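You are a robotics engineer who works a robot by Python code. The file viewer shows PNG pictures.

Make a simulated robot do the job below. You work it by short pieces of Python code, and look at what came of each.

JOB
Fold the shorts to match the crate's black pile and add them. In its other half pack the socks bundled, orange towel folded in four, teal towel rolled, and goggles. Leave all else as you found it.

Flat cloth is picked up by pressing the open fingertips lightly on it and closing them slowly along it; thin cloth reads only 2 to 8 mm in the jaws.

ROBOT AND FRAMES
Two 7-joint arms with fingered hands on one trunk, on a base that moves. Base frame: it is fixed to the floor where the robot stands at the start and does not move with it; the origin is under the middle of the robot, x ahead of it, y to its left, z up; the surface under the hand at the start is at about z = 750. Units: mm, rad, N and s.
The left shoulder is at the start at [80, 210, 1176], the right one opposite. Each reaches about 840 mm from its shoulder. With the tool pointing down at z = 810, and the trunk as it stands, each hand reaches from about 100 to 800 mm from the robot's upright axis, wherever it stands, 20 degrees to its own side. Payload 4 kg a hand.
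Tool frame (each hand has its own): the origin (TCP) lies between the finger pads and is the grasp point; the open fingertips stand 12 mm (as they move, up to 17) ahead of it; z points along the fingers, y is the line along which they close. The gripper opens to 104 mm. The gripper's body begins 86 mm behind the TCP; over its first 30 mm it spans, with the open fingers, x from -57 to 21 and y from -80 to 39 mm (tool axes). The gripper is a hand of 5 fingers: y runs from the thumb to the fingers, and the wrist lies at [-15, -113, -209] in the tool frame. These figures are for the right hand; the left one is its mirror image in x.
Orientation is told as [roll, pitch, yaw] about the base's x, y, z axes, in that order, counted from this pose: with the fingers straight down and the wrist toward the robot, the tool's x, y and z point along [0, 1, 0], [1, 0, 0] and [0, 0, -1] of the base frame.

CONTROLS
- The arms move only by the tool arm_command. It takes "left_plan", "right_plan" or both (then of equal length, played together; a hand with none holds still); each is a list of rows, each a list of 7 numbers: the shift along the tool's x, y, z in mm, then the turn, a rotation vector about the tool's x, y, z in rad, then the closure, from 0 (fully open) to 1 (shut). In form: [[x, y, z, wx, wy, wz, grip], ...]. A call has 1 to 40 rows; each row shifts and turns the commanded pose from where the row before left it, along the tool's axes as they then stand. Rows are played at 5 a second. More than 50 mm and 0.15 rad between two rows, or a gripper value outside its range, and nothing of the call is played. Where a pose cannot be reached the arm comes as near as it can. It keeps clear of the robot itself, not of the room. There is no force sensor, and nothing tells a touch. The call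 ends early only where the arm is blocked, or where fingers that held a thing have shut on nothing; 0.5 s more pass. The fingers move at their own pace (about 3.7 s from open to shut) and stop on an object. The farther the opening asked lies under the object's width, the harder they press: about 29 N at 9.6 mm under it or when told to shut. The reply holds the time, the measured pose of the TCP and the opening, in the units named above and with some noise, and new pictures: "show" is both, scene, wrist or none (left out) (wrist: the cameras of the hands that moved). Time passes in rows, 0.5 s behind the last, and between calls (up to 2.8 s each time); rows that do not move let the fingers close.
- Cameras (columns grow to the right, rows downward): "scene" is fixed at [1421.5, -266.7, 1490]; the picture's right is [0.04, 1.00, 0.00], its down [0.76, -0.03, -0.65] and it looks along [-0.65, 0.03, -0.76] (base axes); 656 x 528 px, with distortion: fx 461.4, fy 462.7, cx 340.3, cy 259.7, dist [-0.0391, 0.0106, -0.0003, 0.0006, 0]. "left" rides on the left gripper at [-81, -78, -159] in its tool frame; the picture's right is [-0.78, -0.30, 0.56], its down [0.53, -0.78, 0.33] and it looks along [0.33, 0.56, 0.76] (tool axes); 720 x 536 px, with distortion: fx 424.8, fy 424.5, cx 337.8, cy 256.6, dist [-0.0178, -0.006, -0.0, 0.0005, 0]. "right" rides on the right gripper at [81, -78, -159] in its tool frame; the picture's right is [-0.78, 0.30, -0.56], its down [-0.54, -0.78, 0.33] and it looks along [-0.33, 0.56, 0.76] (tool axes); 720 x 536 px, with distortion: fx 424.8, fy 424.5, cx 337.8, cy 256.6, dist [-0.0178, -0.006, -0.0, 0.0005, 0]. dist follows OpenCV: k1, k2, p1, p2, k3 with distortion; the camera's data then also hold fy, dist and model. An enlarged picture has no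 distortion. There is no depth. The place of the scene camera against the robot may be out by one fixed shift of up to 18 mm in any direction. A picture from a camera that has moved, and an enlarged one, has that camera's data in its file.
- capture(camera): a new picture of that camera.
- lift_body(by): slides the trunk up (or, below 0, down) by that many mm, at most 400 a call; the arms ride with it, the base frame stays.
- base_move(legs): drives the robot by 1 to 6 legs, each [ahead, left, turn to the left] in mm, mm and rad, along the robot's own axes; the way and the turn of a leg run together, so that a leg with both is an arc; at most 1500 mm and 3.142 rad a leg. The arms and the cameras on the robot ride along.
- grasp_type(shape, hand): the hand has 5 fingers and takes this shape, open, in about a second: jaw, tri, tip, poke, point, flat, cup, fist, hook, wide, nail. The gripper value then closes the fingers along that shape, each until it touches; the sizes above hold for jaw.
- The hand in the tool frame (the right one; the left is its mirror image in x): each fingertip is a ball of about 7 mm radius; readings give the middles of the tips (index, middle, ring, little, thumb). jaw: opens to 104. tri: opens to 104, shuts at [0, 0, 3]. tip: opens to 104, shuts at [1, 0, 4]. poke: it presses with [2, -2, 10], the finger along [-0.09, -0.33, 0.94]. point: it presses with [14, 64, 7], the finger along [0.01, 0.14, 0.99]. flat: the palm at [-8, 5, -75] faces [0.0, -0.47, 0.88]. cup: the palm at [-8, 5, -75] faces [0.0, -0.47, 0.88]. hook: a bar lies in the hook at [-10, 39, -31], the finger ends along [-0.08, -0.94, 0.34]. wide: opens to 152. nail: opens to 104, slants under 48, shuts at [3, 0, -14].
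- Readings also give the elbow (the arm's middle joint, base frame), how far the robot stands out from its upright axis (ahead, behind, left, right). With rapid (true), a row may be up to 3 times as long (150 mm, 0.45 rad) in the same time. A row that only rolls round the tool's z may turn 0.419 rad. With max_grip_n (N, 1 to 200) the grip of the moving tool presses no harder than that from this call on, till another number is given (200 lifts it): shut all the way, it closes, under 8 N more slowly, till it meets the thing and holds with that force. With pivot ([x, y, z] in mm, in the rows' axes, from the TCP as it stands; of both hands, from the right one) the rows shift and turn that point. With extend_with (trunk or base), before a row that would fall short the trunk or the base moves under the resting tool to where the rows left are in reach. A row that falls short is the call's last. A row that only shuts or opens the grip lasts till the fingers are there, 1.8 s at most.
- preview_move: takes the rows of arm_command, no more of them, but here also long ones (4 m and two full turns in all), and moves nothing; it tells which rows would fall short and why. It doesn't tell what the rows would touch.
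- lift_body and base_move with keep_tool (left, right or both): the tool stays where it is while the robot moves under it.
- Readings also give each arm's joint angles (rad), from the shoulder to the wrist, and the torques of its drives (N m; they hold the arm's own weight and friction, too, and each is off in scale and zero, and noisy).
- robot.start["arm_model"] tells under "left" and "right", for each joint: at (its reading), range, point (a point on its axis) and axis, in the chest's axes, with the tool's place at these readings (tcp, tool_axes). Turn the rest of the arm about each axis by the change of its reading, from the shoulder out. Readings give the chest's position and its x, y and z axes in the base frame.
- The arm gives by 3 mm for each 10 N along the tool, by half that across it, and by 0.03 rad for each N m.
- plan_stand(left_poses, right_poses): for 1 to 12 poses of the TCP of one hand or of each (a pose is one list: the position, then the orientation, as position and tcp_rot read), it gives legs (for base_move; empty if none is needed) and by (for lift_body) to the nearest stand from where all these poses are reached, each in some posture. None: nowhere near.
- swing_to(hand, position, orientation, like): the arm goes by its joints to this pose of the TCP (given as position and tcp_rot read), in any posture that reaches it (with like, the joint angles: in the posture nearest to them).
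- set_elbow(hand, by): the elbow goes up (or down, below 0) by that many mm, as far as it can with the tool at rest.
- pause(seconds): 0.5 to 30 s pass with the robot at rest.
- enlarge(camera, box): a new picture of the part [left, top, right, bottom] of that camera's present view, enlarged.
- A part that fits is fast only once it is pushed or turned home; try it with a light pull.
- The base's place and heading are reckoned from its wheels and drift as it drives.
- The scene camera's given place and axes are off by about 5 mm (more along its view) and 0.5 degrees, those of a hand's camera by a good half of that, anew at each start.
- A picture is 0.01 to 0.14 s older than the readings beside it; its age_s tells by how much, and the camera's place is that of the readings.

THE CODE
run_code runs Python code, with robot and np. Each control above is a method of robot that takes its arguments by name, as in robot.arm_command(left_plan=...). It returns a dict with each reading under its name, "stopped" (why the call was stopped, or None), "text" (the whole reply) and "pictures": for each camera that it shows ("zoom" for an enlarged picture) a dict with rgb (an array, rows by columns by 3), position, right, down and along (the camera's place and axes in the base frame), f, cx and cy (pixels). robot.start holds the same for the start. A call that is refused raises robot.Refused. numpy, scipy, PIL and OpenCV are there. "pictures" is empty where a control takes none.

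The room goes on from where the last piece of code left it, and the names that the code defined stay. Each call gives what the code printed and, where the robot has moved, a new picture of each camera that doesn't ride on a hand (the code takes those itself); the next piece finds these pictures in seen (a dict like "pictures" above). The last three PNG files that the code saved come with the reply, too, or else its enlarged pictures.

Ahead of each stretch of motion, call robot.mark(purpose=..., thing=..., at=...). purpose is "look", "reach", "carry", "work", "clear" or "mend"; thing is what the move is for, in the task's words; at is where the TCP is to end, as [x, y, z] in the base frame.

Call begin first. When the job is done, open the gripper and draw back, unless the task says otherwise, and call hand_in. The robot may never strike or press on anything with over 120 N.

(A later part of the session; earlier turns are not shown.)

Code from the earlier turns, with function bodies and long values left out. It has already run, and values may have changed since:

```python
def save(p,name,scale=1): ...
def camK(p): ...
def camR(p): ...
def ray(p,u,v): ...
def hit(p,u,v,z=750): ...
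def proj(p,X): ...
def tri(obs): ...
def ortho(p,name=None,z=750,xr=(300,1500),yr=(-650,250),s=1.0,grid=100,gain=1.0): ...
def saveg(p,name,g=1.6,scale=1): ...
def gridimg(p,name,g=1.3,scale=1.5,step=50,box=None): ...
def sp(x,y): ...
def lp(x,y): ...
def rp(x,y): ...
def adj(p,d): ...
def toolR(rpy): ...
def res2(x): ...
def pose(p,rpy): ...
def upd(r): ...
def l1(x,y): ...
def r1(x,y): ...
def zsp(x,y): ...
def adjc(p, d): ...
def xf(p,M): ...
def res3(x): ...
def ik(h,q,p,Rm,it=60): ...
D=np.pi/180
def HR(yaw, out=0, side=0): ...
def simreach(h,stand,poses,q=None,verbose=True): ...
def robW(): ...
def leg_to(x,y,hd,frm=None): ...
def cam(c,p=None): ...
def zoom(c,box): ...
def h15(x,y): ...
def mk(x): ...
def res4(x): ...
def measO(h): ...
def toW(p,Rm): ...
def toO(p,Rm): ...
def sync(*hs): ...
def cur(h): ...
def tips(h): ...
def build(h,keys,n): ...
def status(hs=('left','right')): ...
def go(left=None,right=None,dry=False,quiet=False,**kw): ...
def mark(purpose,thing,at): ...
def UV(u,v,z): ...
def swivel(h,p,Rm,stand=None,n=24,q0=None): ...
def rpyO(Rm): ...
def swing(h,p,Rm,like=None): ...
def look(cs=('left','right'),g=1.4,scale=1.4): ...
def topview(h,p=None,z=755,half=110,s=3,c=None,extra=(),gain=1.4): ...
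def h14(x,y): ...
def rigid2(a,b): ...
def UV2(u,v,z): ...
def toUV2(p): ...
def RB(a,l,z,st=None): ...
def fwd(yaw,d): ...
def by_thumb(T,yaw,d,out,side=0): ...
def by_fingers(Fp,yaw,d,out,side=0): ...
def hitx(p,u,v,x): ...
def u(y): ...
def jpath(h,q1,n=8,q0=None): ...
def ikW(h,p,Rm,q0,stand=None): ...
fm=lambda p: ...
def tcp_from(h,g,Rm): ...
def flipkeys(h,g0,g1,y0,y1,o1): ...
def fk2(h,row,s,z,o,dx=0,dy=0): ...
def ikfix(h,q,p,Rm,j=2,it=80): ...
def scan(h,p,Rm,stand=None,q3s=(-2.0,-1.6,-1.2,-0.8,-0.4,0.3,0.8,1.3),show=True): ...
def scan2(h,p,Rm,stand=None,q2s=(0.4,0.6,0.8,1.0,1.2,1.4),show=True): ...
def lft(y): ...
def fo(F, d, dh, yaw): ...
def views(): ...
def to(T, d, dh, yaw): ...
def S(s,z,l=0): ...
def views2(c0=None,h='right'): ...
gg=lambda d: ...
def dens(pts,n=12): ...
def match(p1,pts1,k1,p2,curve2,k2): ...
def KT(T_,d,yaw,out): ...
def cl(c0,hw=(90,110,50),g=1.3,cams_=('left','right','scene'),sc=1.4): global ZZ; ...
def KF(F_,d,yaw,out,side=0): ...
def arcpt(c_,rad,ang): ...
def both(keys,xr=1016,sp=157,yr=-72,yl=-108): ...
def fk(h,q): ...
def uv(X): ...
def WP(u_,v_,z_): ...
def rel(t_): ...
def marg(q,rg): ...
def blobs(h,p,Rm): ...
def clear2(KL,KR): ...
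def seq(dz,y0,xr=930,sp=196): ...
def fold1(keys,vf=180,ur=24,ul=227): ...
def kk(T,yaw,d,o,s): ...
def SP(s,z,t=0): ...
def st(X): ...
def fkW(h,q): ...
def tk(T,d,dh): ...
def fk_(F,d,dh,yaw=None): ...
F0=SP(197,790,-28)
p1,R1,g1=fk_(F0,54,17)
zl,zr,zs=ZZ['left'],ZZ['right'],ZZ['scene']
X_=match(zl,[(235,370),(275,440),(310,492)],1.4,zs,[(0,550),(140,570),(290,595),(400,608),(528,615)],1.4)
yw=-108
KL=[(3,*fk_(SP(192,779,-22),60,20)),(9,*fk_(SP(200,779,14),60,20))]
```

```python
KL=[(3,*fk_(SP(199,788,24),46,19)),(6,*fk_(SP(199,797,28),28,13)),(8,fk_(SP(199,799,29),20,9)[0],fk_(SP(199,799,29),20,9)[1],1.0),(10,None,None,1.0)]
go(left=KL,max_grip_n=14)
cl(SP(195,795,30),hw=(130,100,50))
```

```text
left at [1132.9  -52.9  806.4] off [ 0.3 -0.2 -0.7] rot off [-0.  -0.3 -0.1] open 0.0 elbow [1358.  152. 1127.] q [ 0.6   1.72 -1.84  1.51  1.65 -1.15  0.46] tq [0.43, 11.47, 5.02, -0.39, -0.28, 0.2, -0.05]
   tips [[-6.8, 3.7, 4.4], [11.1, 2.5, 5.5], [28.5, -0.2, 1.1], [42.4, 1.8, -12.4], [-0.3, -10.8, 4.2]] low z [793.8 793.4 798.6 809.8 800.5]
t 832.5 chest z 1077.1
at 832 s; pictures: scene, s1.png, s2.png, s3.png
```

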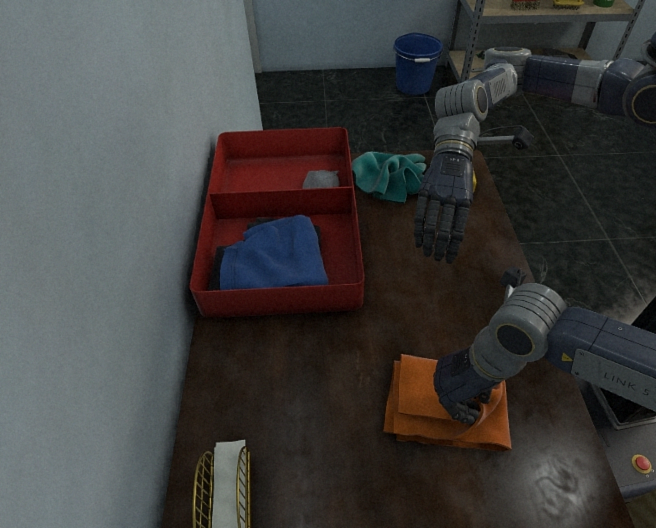

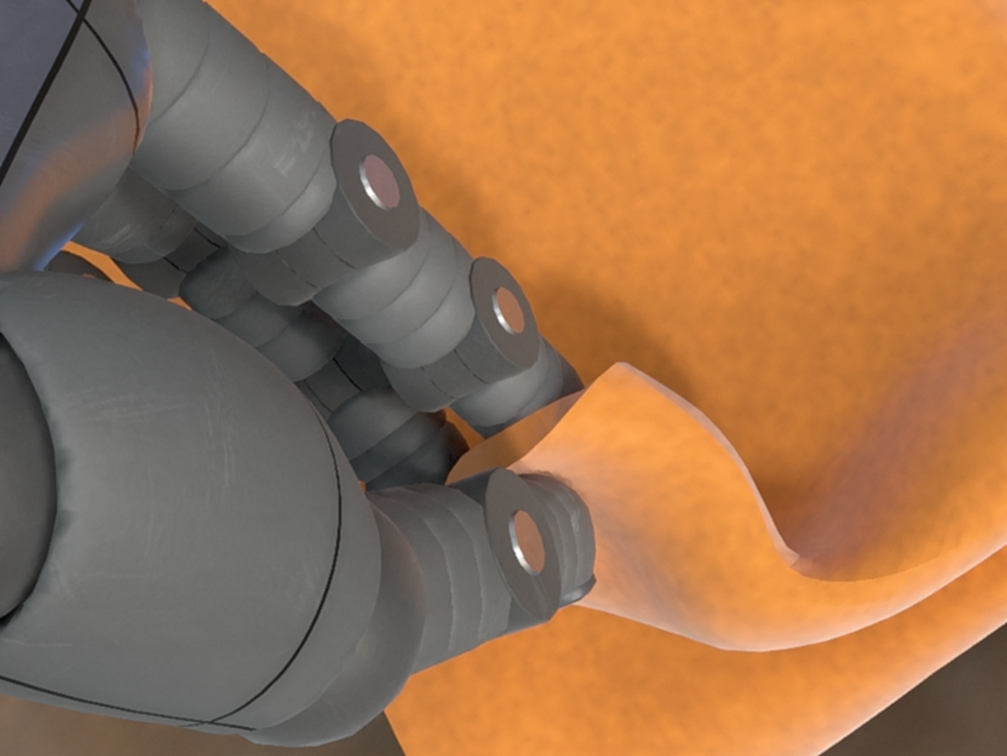

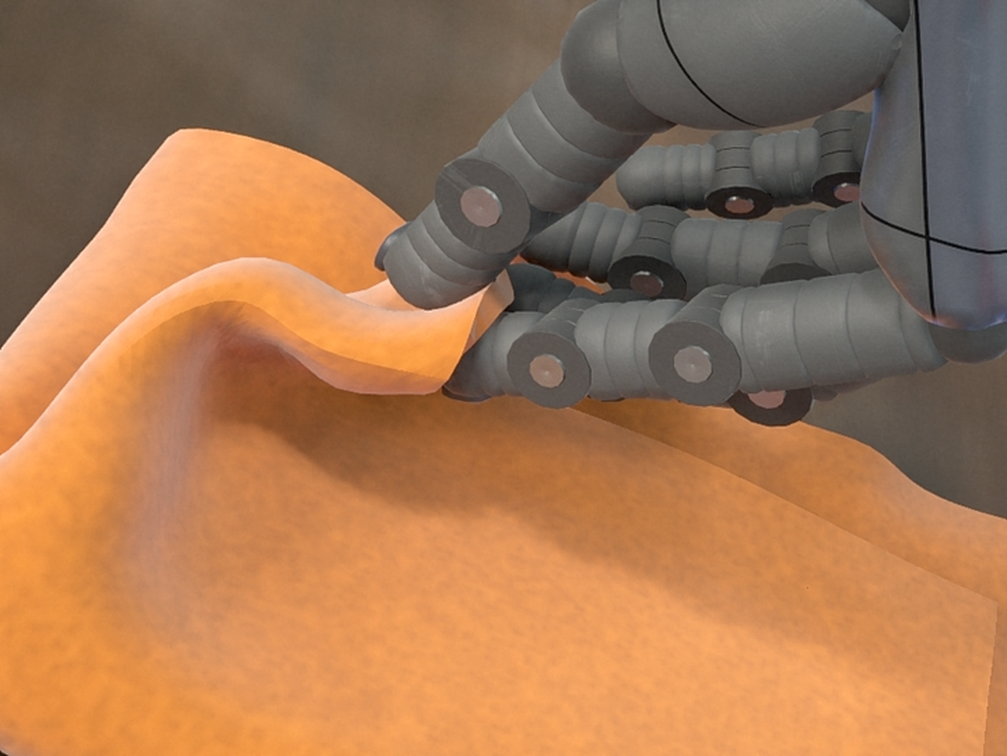

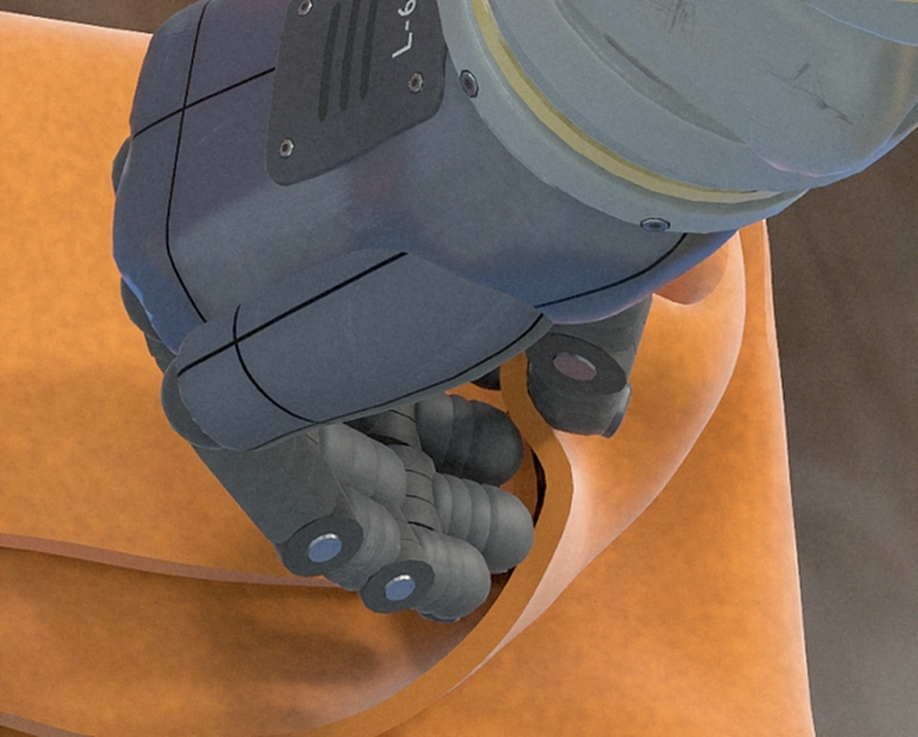

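```python
KL=[(3,SP(209,828,49),HR(-112,-12),1.0),(6,SP(230,828,66),HR(-120,6),1.0),(10,SP(250,800,76),HR(-128,22),1.0)]
go(left=KL,dry=True)
```

```text
left max step 11.4 rot 0.115
every row is in reach
left fingertips at the last pose, as now bent (base frame): [[1202.0, -3.0, 797.0], [1217.0, -14.0, 796.0], [1234.0, -20.0, 798.0], [1247.0, -26.0, 811.0], [1216.0, 4.0, 791.0]]
left model: max err 0.2 lowest elbow [1437.  386. 1001.] last elbow [1437.  386. 1001.] q [ 1.47  1.29 -1.88  1.89  1.81 -0.44 -0.71]
at 832 s; pictures: scene
```

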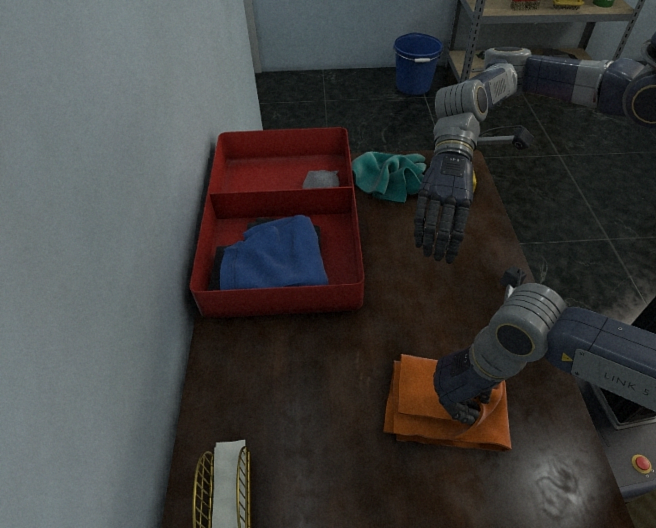

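```python
mark('mend','orange towel',SP(250,800,76))
go(left=KL)
ps=cam('scene'); pr=cam('right'); pl=cam('left')
zs=zoom('scene',[370,330,530,460]); saveg(zs,'s.png',1.3,1.5); zr=zoom('right',[0,210,300,435]); saveg(zr,'r.png',1.4,1.4); saveg(pl,'l.png',1.3,1.2)
```

```text
left at [1187.1  -18.8  799.3] off [ 1.  -0.8 -0.7] rot off [-0.1 -0.3  0. ] open 0.0 elbow [1435.  388.  999.] q [ 1.48  1.29 -1.87  1.9   1.79 -0.45 -0.7 ] tq [0.04, 7.91, 4.98, 3.23, 0.13, 1.01, 0.0]
   tips [[-7.9, 2.7, 4.0], [12.1, 1.8, 4.3], [27.9, -0.9, 1.5], [42.4, 1.8, -12.4], [-1.1, -7.7, 3.0]] low z [789.6 789.  790.7 804.7 786.6]
t 835.1 chest z 1077.1
at 835 s; pictures: scene, s.png, r.png, l.png
```

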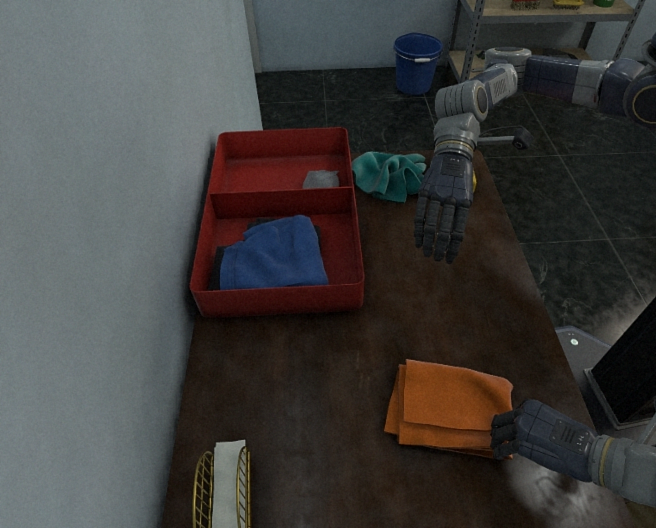

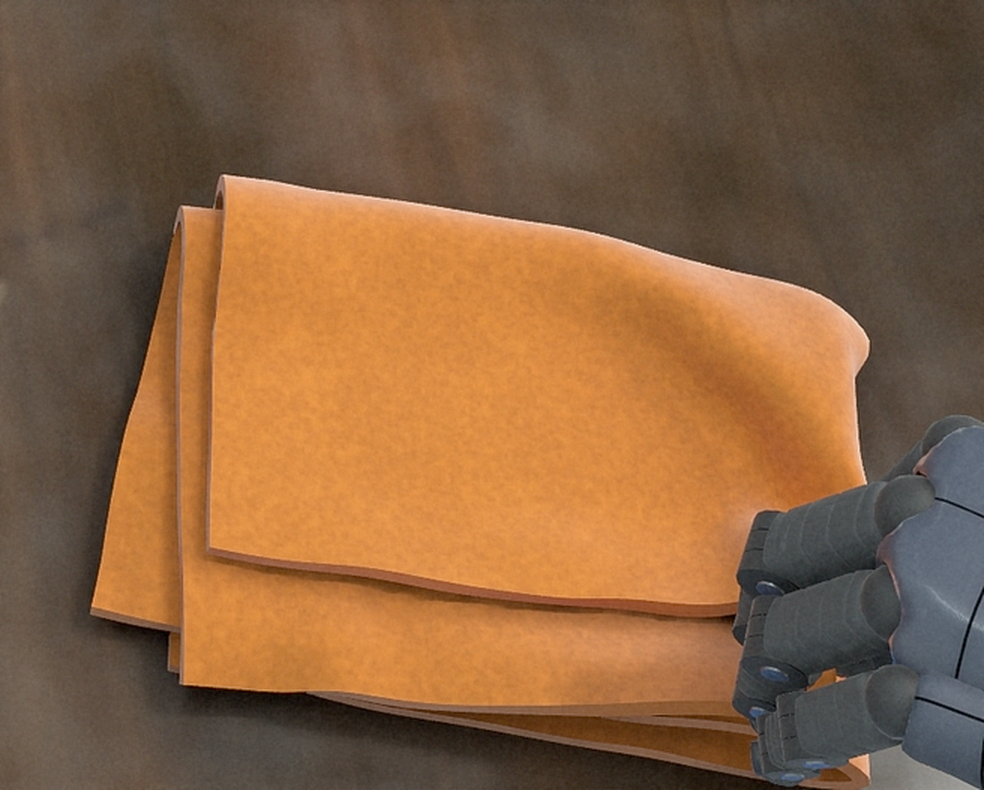

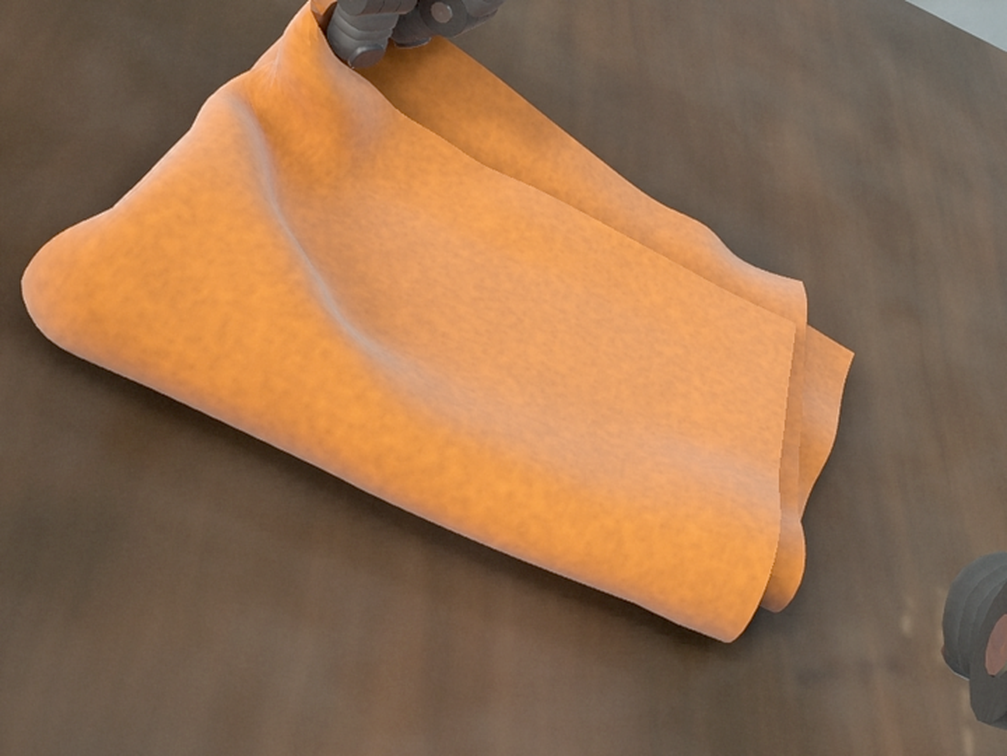

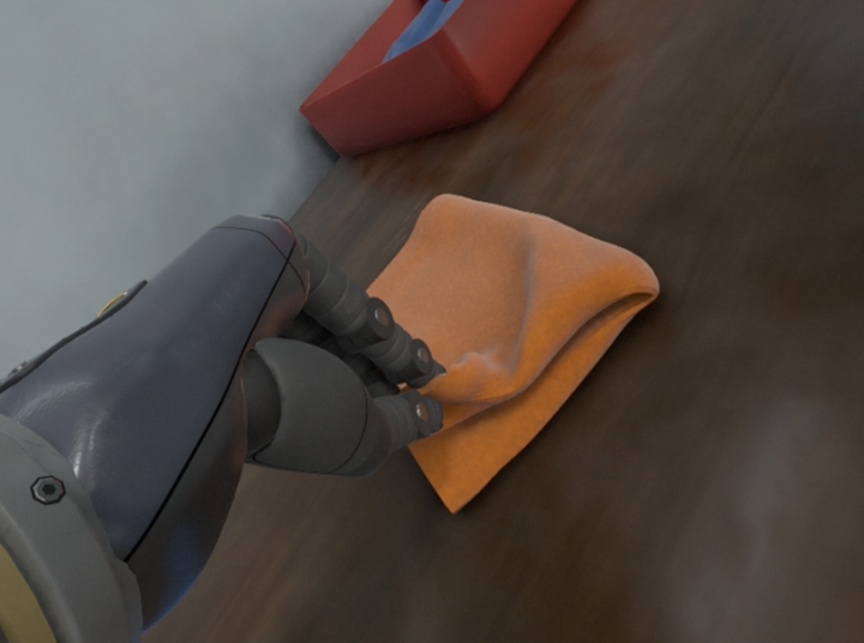

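```python
k=1.5
for nm,a,b,z_ in (('outer corner',208,550,772),('inner corner',182,684,762),('2nd corner',92,609,758),('bottom corner',168,668,754),('near bottom',868,783,758),('fold far outer',222,177,772),('fold far inner',180,208,765),('fold near',868,345,775),('outer edge',500,598,772),('outer edge',720,612,778),('inner edge',500,710,768)): print(nm,st(hit(zs,a/k,b/k,z_)))
print('near bottom (left cam)',st(hit(pl,455/1.2,513/1.2,757)),'fold near',st(tri([(pl,658/1.2,290/1.2),(zs,868/k,345/k)])[0]))
print([st(x_) for x_ in tips('left')])
z3=zoom('left',[290,220,570,430]); saveg(z3,'s2.png',1.4,1.4)
```

```text
outer corner [230.2 -73.7 772. ]
inner corner [261.2 -80.1 762. ]
2nd corner [ 242.1 -102.6  758. ]
bottom corner [254.6 -82.8 754. ]
near bottom [273.9  90.4 758. ]
fold far outer [122.8 -66.8 772. ]
fold far inner [129.5 -78.1 765. ]
fold near [164.6 105.3 775. ]
outer edge [2.382e+02 3.000e-01 7.720e+02]
outer edge [240.7  54.  778. ]
inner edge [264.9  -1.5 768. ]
near bottom (left cam) [274.9  88.4 757. ] fold near [158.3 110.  762.4]
[array([242.3,  76.1, 796.6]), array([259.6,  66.1, 796. ]), array([274.9,  60.8, 797.7]), array([288.5,  55.4, 811.7]), array([253.3,  81. , 793.6])]
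at 835 s; pictures: s2.png
```

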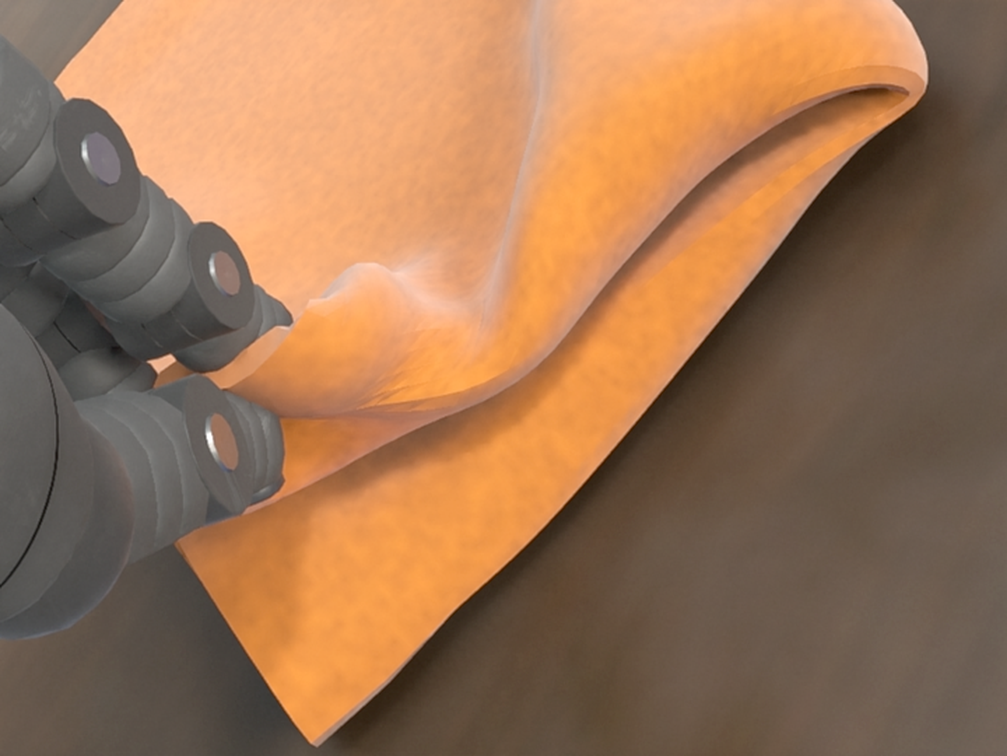

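```python
KL=[(5,SP(268,786,76),HR(-134,28),1.0)]
go(left=KL,dry=True)
go(left=KL)
ps=cam('scene'); pr=cam('right'); pl=cam('left')
zs=zoom('scene',[370,340,530,470]); saveg(zs,'s.png',1.3,1.5); zr=zoom('right',[0,190,300,415]); saveg(zr,'r.png',1.4,1.4); z3=zoom('left',[290,200,590,425]); saveg(z3,'s2.png',1.4,1.4)
```

```text
left max step 4.6 rot 0.030
every row is in reach
left fingertips at the last pose, as now bent (base frame): [[1220.0, -3.0, 783.0], [1236.0, -16.0, 783.0], [1250.0, -23.0, 784.0], [1263.0, -30.0, 797.0], [1232.0, -1.0, 779.0]]
left model: max err 0.0 lowest elbow [1408.  408.  933.] last elbow [1408.  408.  933.] q [ 1.55  1.06 -1.76  1.73  2.02 -0.71 -1.16]
left at [1204.5  -19.8  785.6] off [ 0.6  0.1 -0.4] rot off [-0.3 -0.  -0.2] open 0.0 elbow [1404.  410.  930.] q [ 1.56  1.05 -1.76  1.73  2.01 -0.72 -1.17] tq [-0.04, 6.85, 5.11, 3.79, 0.68, 0.39, -0.08]
   tips [[-7.9, 2.7, 4.0], [12.1, 1.8, 4.3], [27.9, -0.9, 1.5], [42.4, 1.8, -12.4], [-1.1, -7.7, 3.0]] low z [776.3 775.7 777.  790.6 772.3]
t 836.6 chest z 1077.1
at 837 s; pictures: scene, s.png, r.png, s2.png
```

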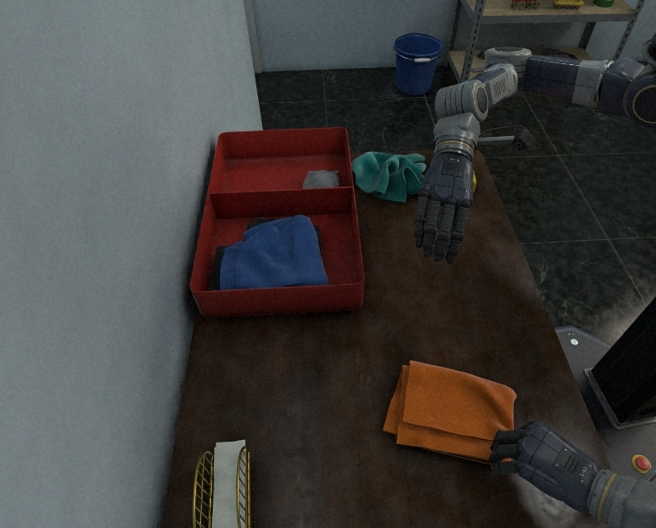

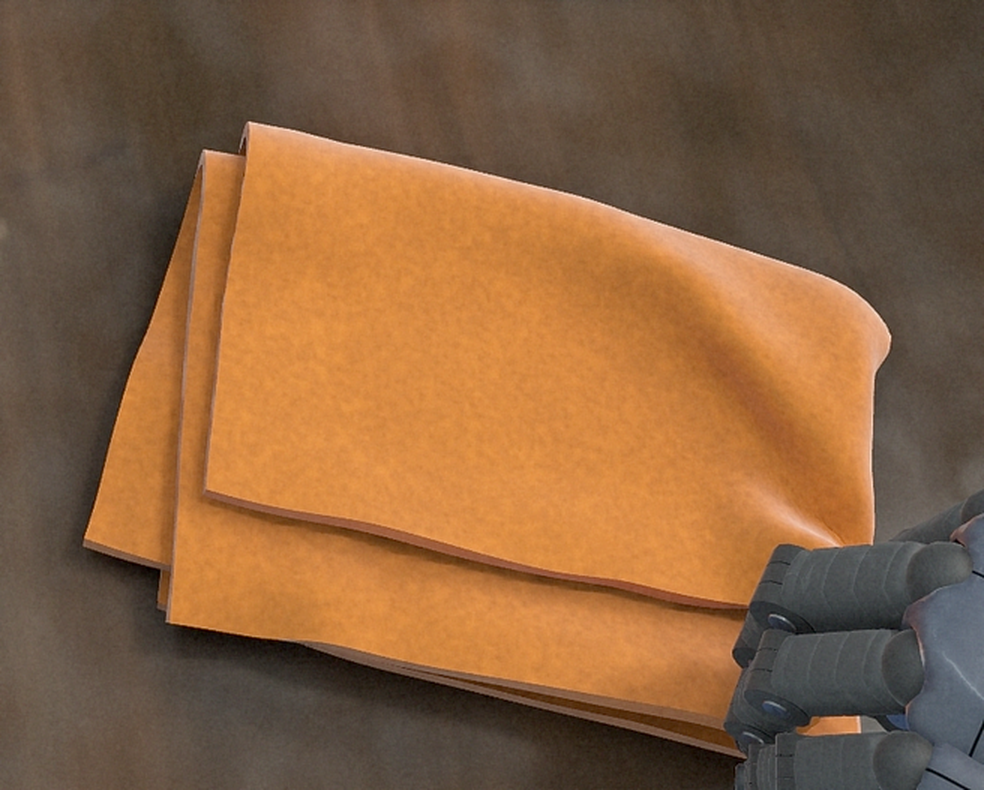

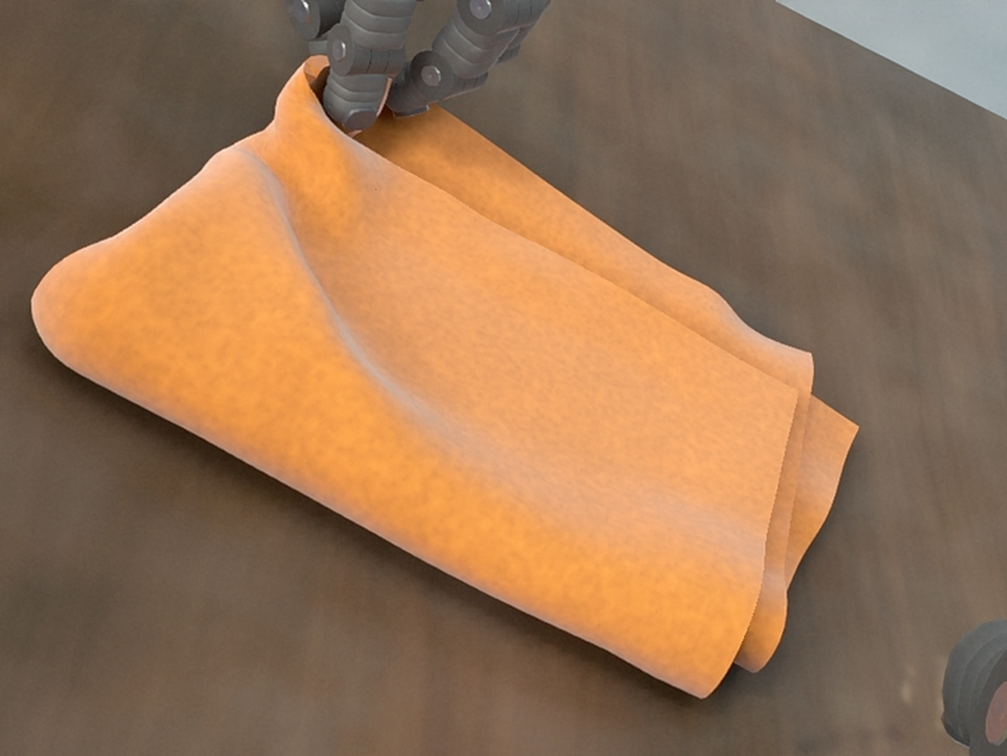

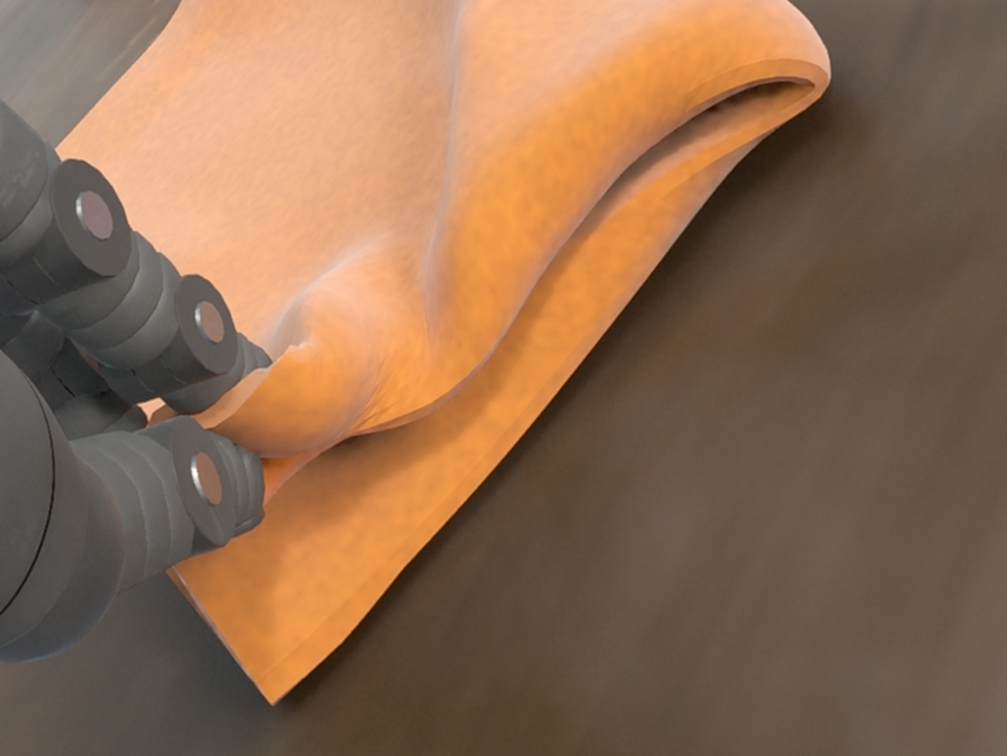

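```python
F_=SP(263,786,73)
KL=[(7,*by_fingers(F_+[0,0,3],-132,54,4)),(11,*by_fingers(F_+[4,2,70],-128,58,8))]
go(left=KL,dry=True)
mark('clear','orange towel',KL[-1][1])
go(left=KL,max_grip_n=200)
ps=cam('scene'); pr=cam('right'); pl=cam('left')
zs=zoom('scene',[370,340,530,470]); saveg(zs,'s.png',1.3,1.5); zr=zoom('right',[0,190,300,415]); saveg(zr,'r.png',1.4,1.4); saveg(pl,'l.png',1.4,1.3)
```

```text
left max step 22.2 rot 0.060
every row is in reach
left fingertips at the last pose, as now bent (base frame): [[1236.0, 20.0, 852.0], [1253.0, 9.0, 852.0], [1268.0, 3.0, 854.0], [1279.0, -7.0, 868.0], [1248.0, 24.0, 851.0]]
left model: max err 0.1 lowest elbow [1417.  402.  949.] last elbow [1448.  374. 1089.] q [ 1.42  1.6  -1.71  1.93  1.87 -0.69 -0.45]
left at [1221.3    2.4  855.7] off [ 0.5 -0.3 -0.2] rot off [-0.1 -0.2  0.1] open 43.6 elbow [1447.  376. 1094.] q [ 1.43  1.62 -1.72  1.94  1.88 -0.68 -0.46] tq [0.07, 7.82, 5.14, 0.45, 0.1, 1.04, -0.06]
   tips [[-5.5, 29.7, 3.8], [10.9, 28.3, 4.2], [27.9, 29.0, -0.4], [42.6, 30.7, -12.2], [-0.9, -30.1, 3.2]] low z [849.  848.5 853.2 865.2 841.4]
t 839.1 chest z 1076.5
at 839 s; pictures: scene, s.png, r.png, l.png
```

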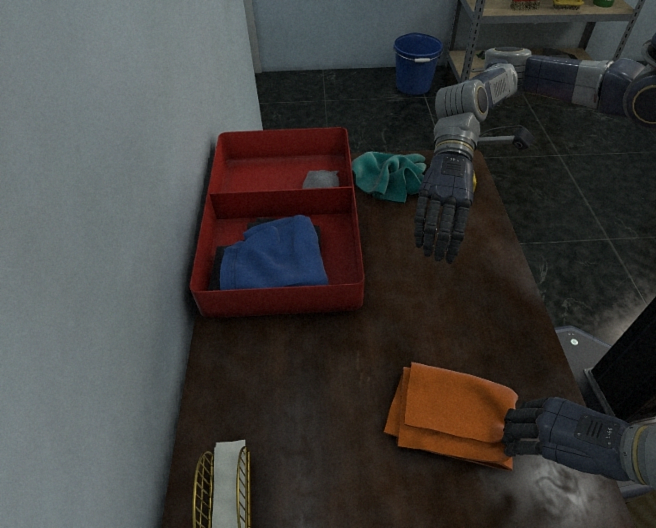

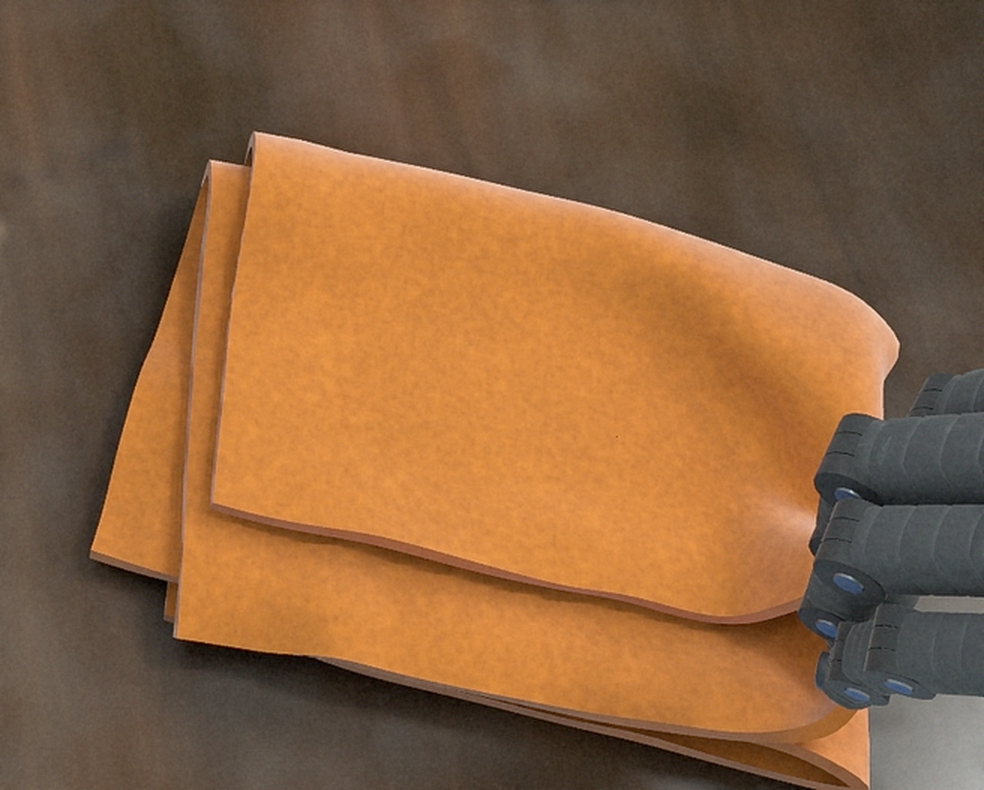

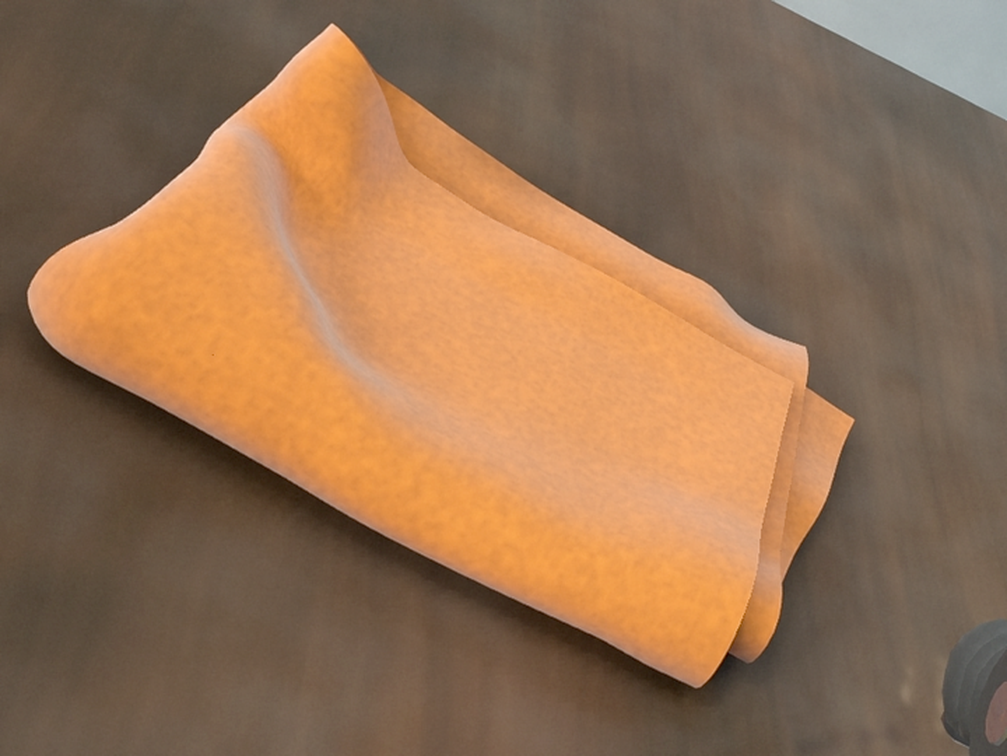

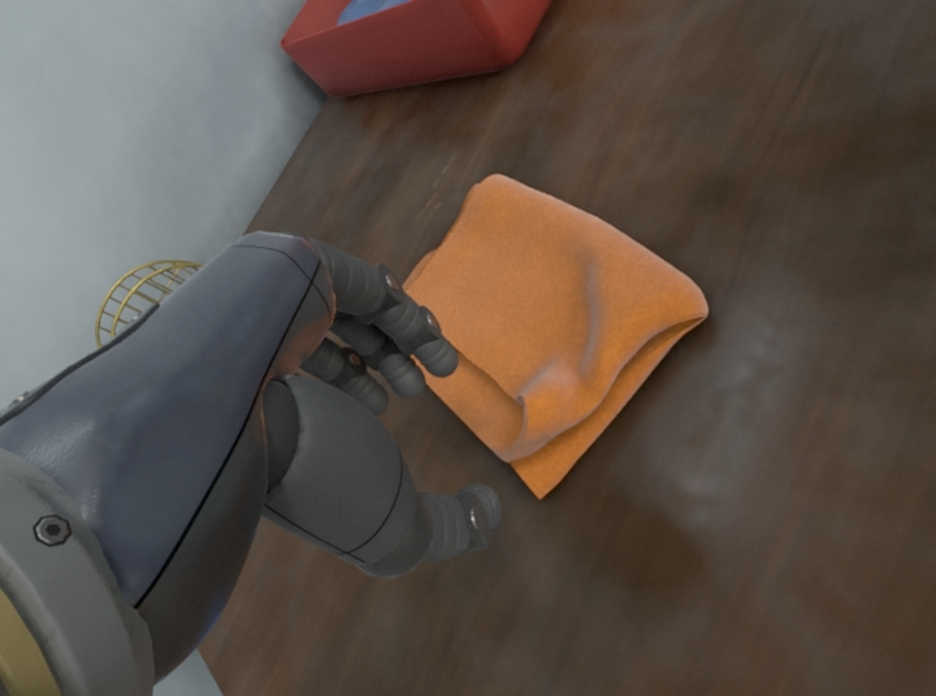

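```python
k=1.5
cs={}
for nm,a,b,z_ in (('outer corner',212,503,772),('inner corner',175,636,762),('2nd corner',90,555,758),('bottom corner',164,618,754),('near bottom',866,787,758),('fold far outer',254,133,772),('fold far inner',208,162,765),('fold near',898,346,768)): cs[nm]=hit(zs,a/k,b/k,z_); print(nm,cs[nm].round(1))
print('nose far',tri([(zs,250/k,140/k),(zr,703/1.4,682/1.4)])[0].round(1))
print('nose near',tri([(zs,898/k,346/k),(pl,708/1.3,313/1.3),(zr,28/1.4,295/1.4)])[0].round(1))
for a,b in ((690,686),(560,627),(400,540),(250,455),(80,365)): print('silh R',[hit(zr,a/1.4,b/1.4,z_)[:2].round(1) for z_ in (756,762)])
for a,b in ((300,142),(450,176),(610,211),(750,255),(840,290)): print('silh S',[hit(zs,a/k,b/k,z_)[:2].round(1) for z_ in (772,780)])
print('ear',tri([(zr,332/1.4,24/1.4),(pl,524/1.3,400/1.3)])[0].round(1))
```

```text
outer corner [1154.4 -164.3  772. ]
inner corner [1184.  -176.7  762. ]
2nd corner [1161.3 -195.7  758. ]
bottom corner [1176.8 -177.9  754. ]
near bottom [1226.5  -10.8  758. ]
fold far outer [1050.1 -138.4  772. ]
fold far inner [1054.9 -151.4  765. ]
fold near [1118.9   26.3  768. ]
nose far [1047.6 -136.8  761.5]
nose near [1114.5   29.1  759.3]
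silh R [array([1050.2, -135. ]), array([1045.9, -131.6])]
silh R [array([1059.5,  -99.6]), array([1054.9,  -97. ])]
silh R [array([1074. ,  -58.8]), array([1069.2,  -57. ])]
silh R [array([1087.7,  -22.8]), array([1082.6,  -21.8])]
silh R [array([1100.5,   14.8]), array([1095.2,   15.1])]
silh S [array([1053.5, -125.9]), array([1057.6, -127.5])]
silh S [array([1065.8,  -85.6]), array([1069.8,  -87.7])]
silh S [array([1078.3,  -43.4]), array([1082.2,  -46. ])]
silh S [array([1093. ,   -8.1]), array([1096.7,  -11.1])]
silh S [array([1104.1,   13.6]), array([1107.7,   10.4])]
ear [1191.9   -5.5  807.3]
at 839 s; pictures: none, as the robot has not moved
```

```python
P0=np.array([1069,-56,0.]); e2=np.array([np.cos(-21*D),np.sin(-21*D),0]); n2=np.array([-e2[1],e2[0],0])
Fp=SP(33,771,6)
KR=[(7,*fo(Fp+[0,0,45],58,-15,-21)),(11,*fo(Fp,58,-15,-21))]
KR2=[(14,*fo(Fp,42,-15,-21)),(16,*fo(Fp,32,-15,-21)),(18,fo(Fp,25,-15,-21)[0],fo(Fp,25,-15,-21)[1],0.92),(21,None,None,1.0)]
print(min(c[0] for c in clear2([(21,None,None,None)],KR+KR2)))
go(right=KR+KR2,dry=True)
```

```text
72
right max step 37.5 rot 0.078
every row is in reach
right fingertips at the last pose, as now bent (base frame): [[1143.0, -48.0, 781.0], [1137.0, -64.0, 781.0], [1130.0, -80.0, 785.0], [1120.0, -91.0, 795.0], [1096.0, -38.0, 746.0]]
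right model: max err 0.3 lowest elbow [599.  91. 916.] last elbow [599.  91. 916.] q [ 0.6   0.98 -1.81  1.56  0.76 -0.08  0.22]
at 839 s; pictures: scene
```

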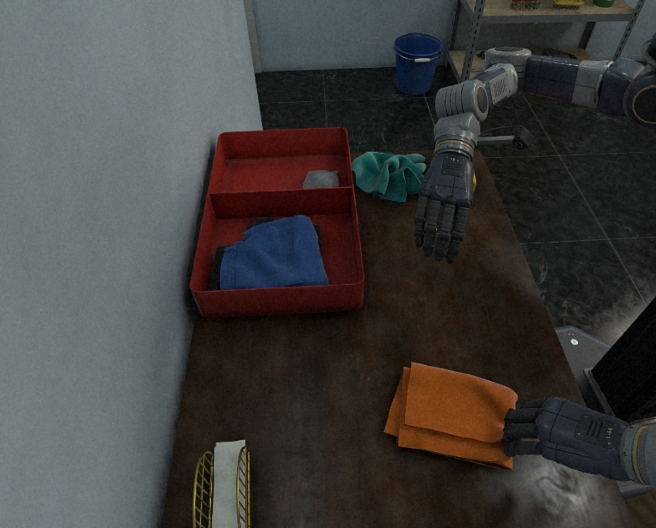

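```python
mark('reach','orange towel',KR[-1][1])
go(right=KR)
cl(SP(15,765,10),hw=(110,130,45))
```

```text
right at [1074.6  -51.5  770.1] off [-0.3  0.4  2.7] rot off [ 0.1 -0.1 -0.2] open 44.2 elbow [622.  42. 986.] q [ 0.45  1.25 -1.76  1.61  1.   -0.51  0.3 ] tq [-0.29, 9.38, 5.17, 1.81, -0.14, 0.46, 0.0]
   tips [[6.1, 29.4, 4.4], [-10.2, 28.5, 3.7], [-28.1, 30.3, 0.4], [-41.7, 31.6, -11.2], [-0.7, -29.0, 2.6]] low z [766.5 766.9 770.5 782.  753. ]
t 841.7 chest z 1078.1
at 842 s; pictures: scene, s1.png, s2.png, s3.png
```

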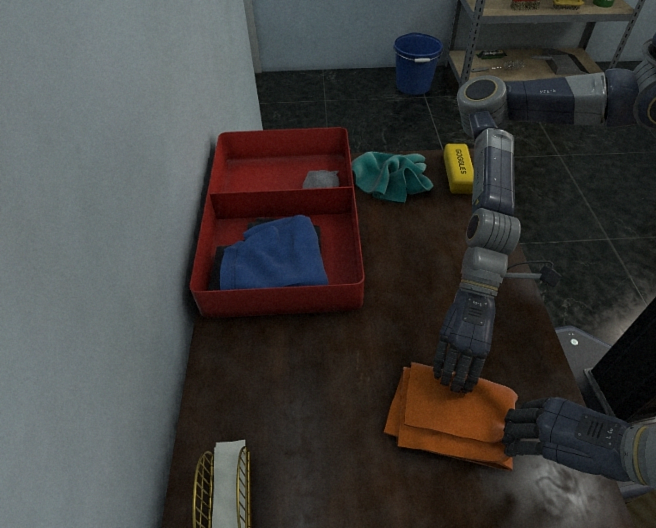

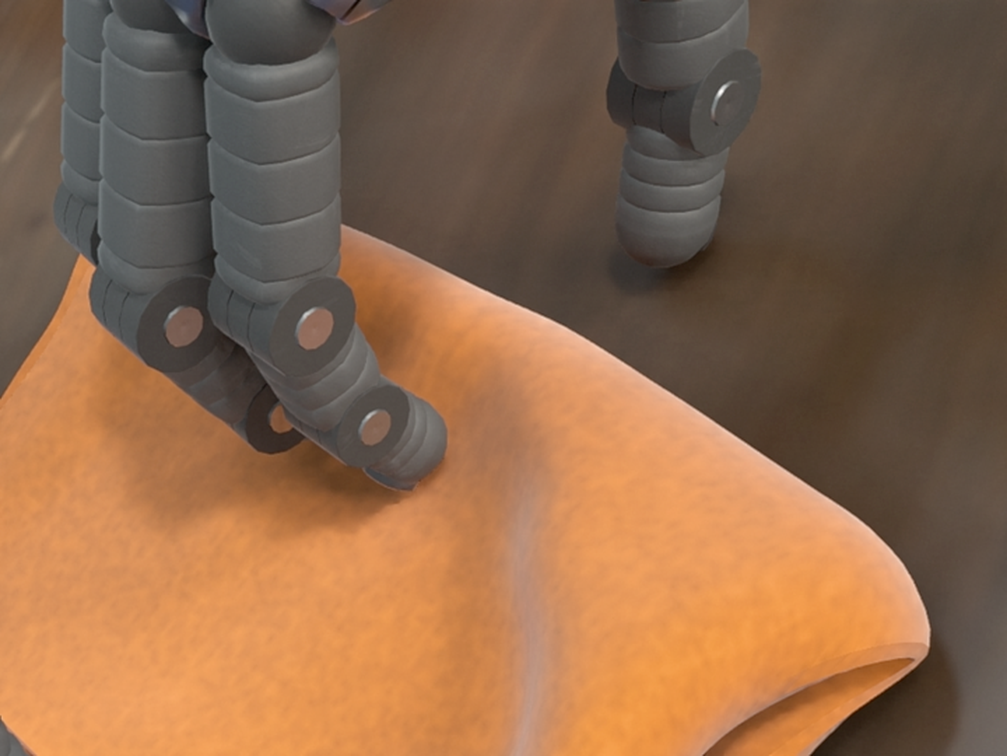

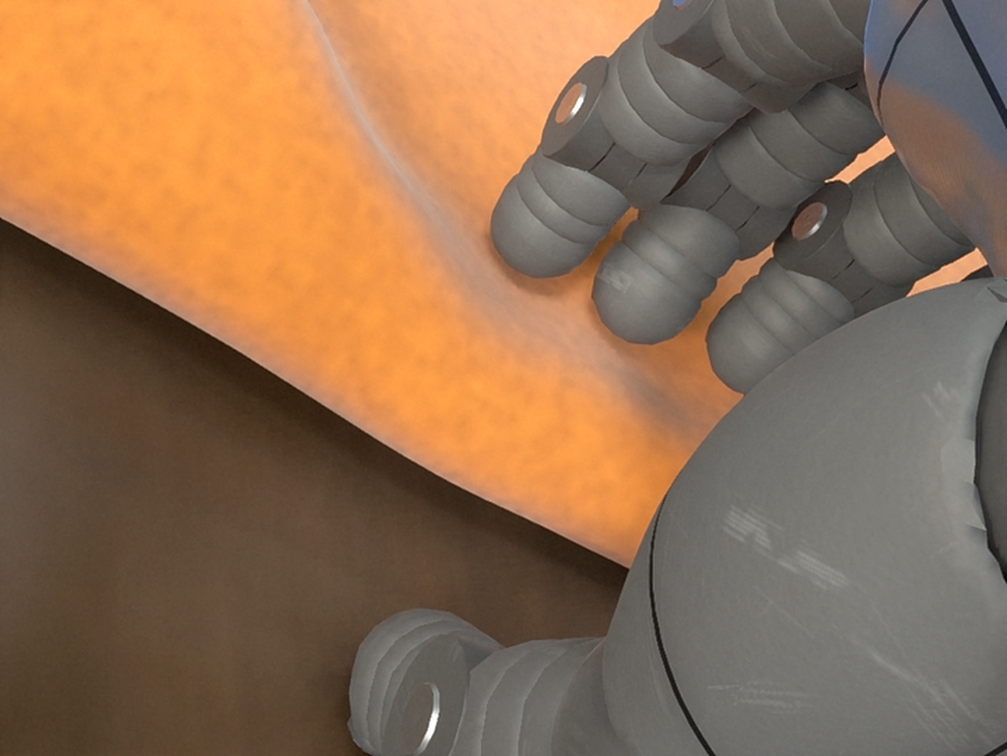

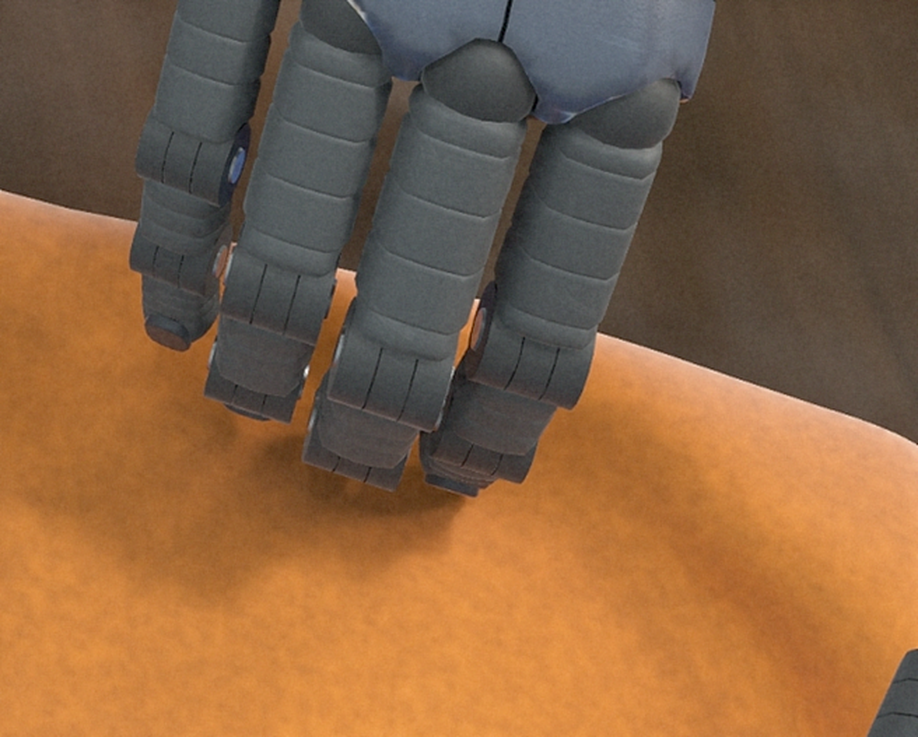

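```python
Fp=SP(33,772,6)
KR2=[(1,*fo(Fp,55,-17,-21)),(4,*fo(Fp,40,-17,-21)),(6,*fo(Fp,31,-16,-21)),(8,fo(Fp,27,-14,-21)[0],fo(Fp,27,-14,-21)[1],0.97),(11,None,None,1.0)]
go(right=KR2,dry=True)
go(right=KR2,max_grip_n=14)
cl(SP(15,765,10),hw=(130,140,60))
```

```text
right max step 2.7 rot 0.053
every row is in reach
right fingertips at the last pose, as now bent (base frame): [[1143.0, -48.0, 780.0], [1137.0, -65.0, 780.0], [1131.0, -80.0, 784.0], [1121.0, -92.0, 795.0], [1094.0, -38.0, 751.0]]
right model: max err 0.3 lowest elbow [605.  79. 931.] last elbow [605.  79. 931.] q [ 0.56  1.04 -1.78  1.58  0.82 -0.21  0.23]
right at [1089.3  -57.   769.1] off [0.  0.3 0.7] rot off [-0.1  0.2 -0.1] open 13.2 elbow [603.  82. 925.] q [ 0.56  1.02 -1.76  1.6   0.78 -0.24  0.24] tq [0.12, 8.3, 5.84, 4.68, -0.03, 1.32, 0.01]
   tips [[6.1, 14.1, 4.2], [-11.3, 13.4, 3.6], [-27.8, 10.7, 1.0], [-42.5, 10.5, -11.4], [1.4, -4.4, 0.2]] low z [765.8 766.  766.8 777.4 759.7]
t 844.5 chest z 1077.9
at 845 s; pictures: scene, s1.png, s2.png, s3.png
```

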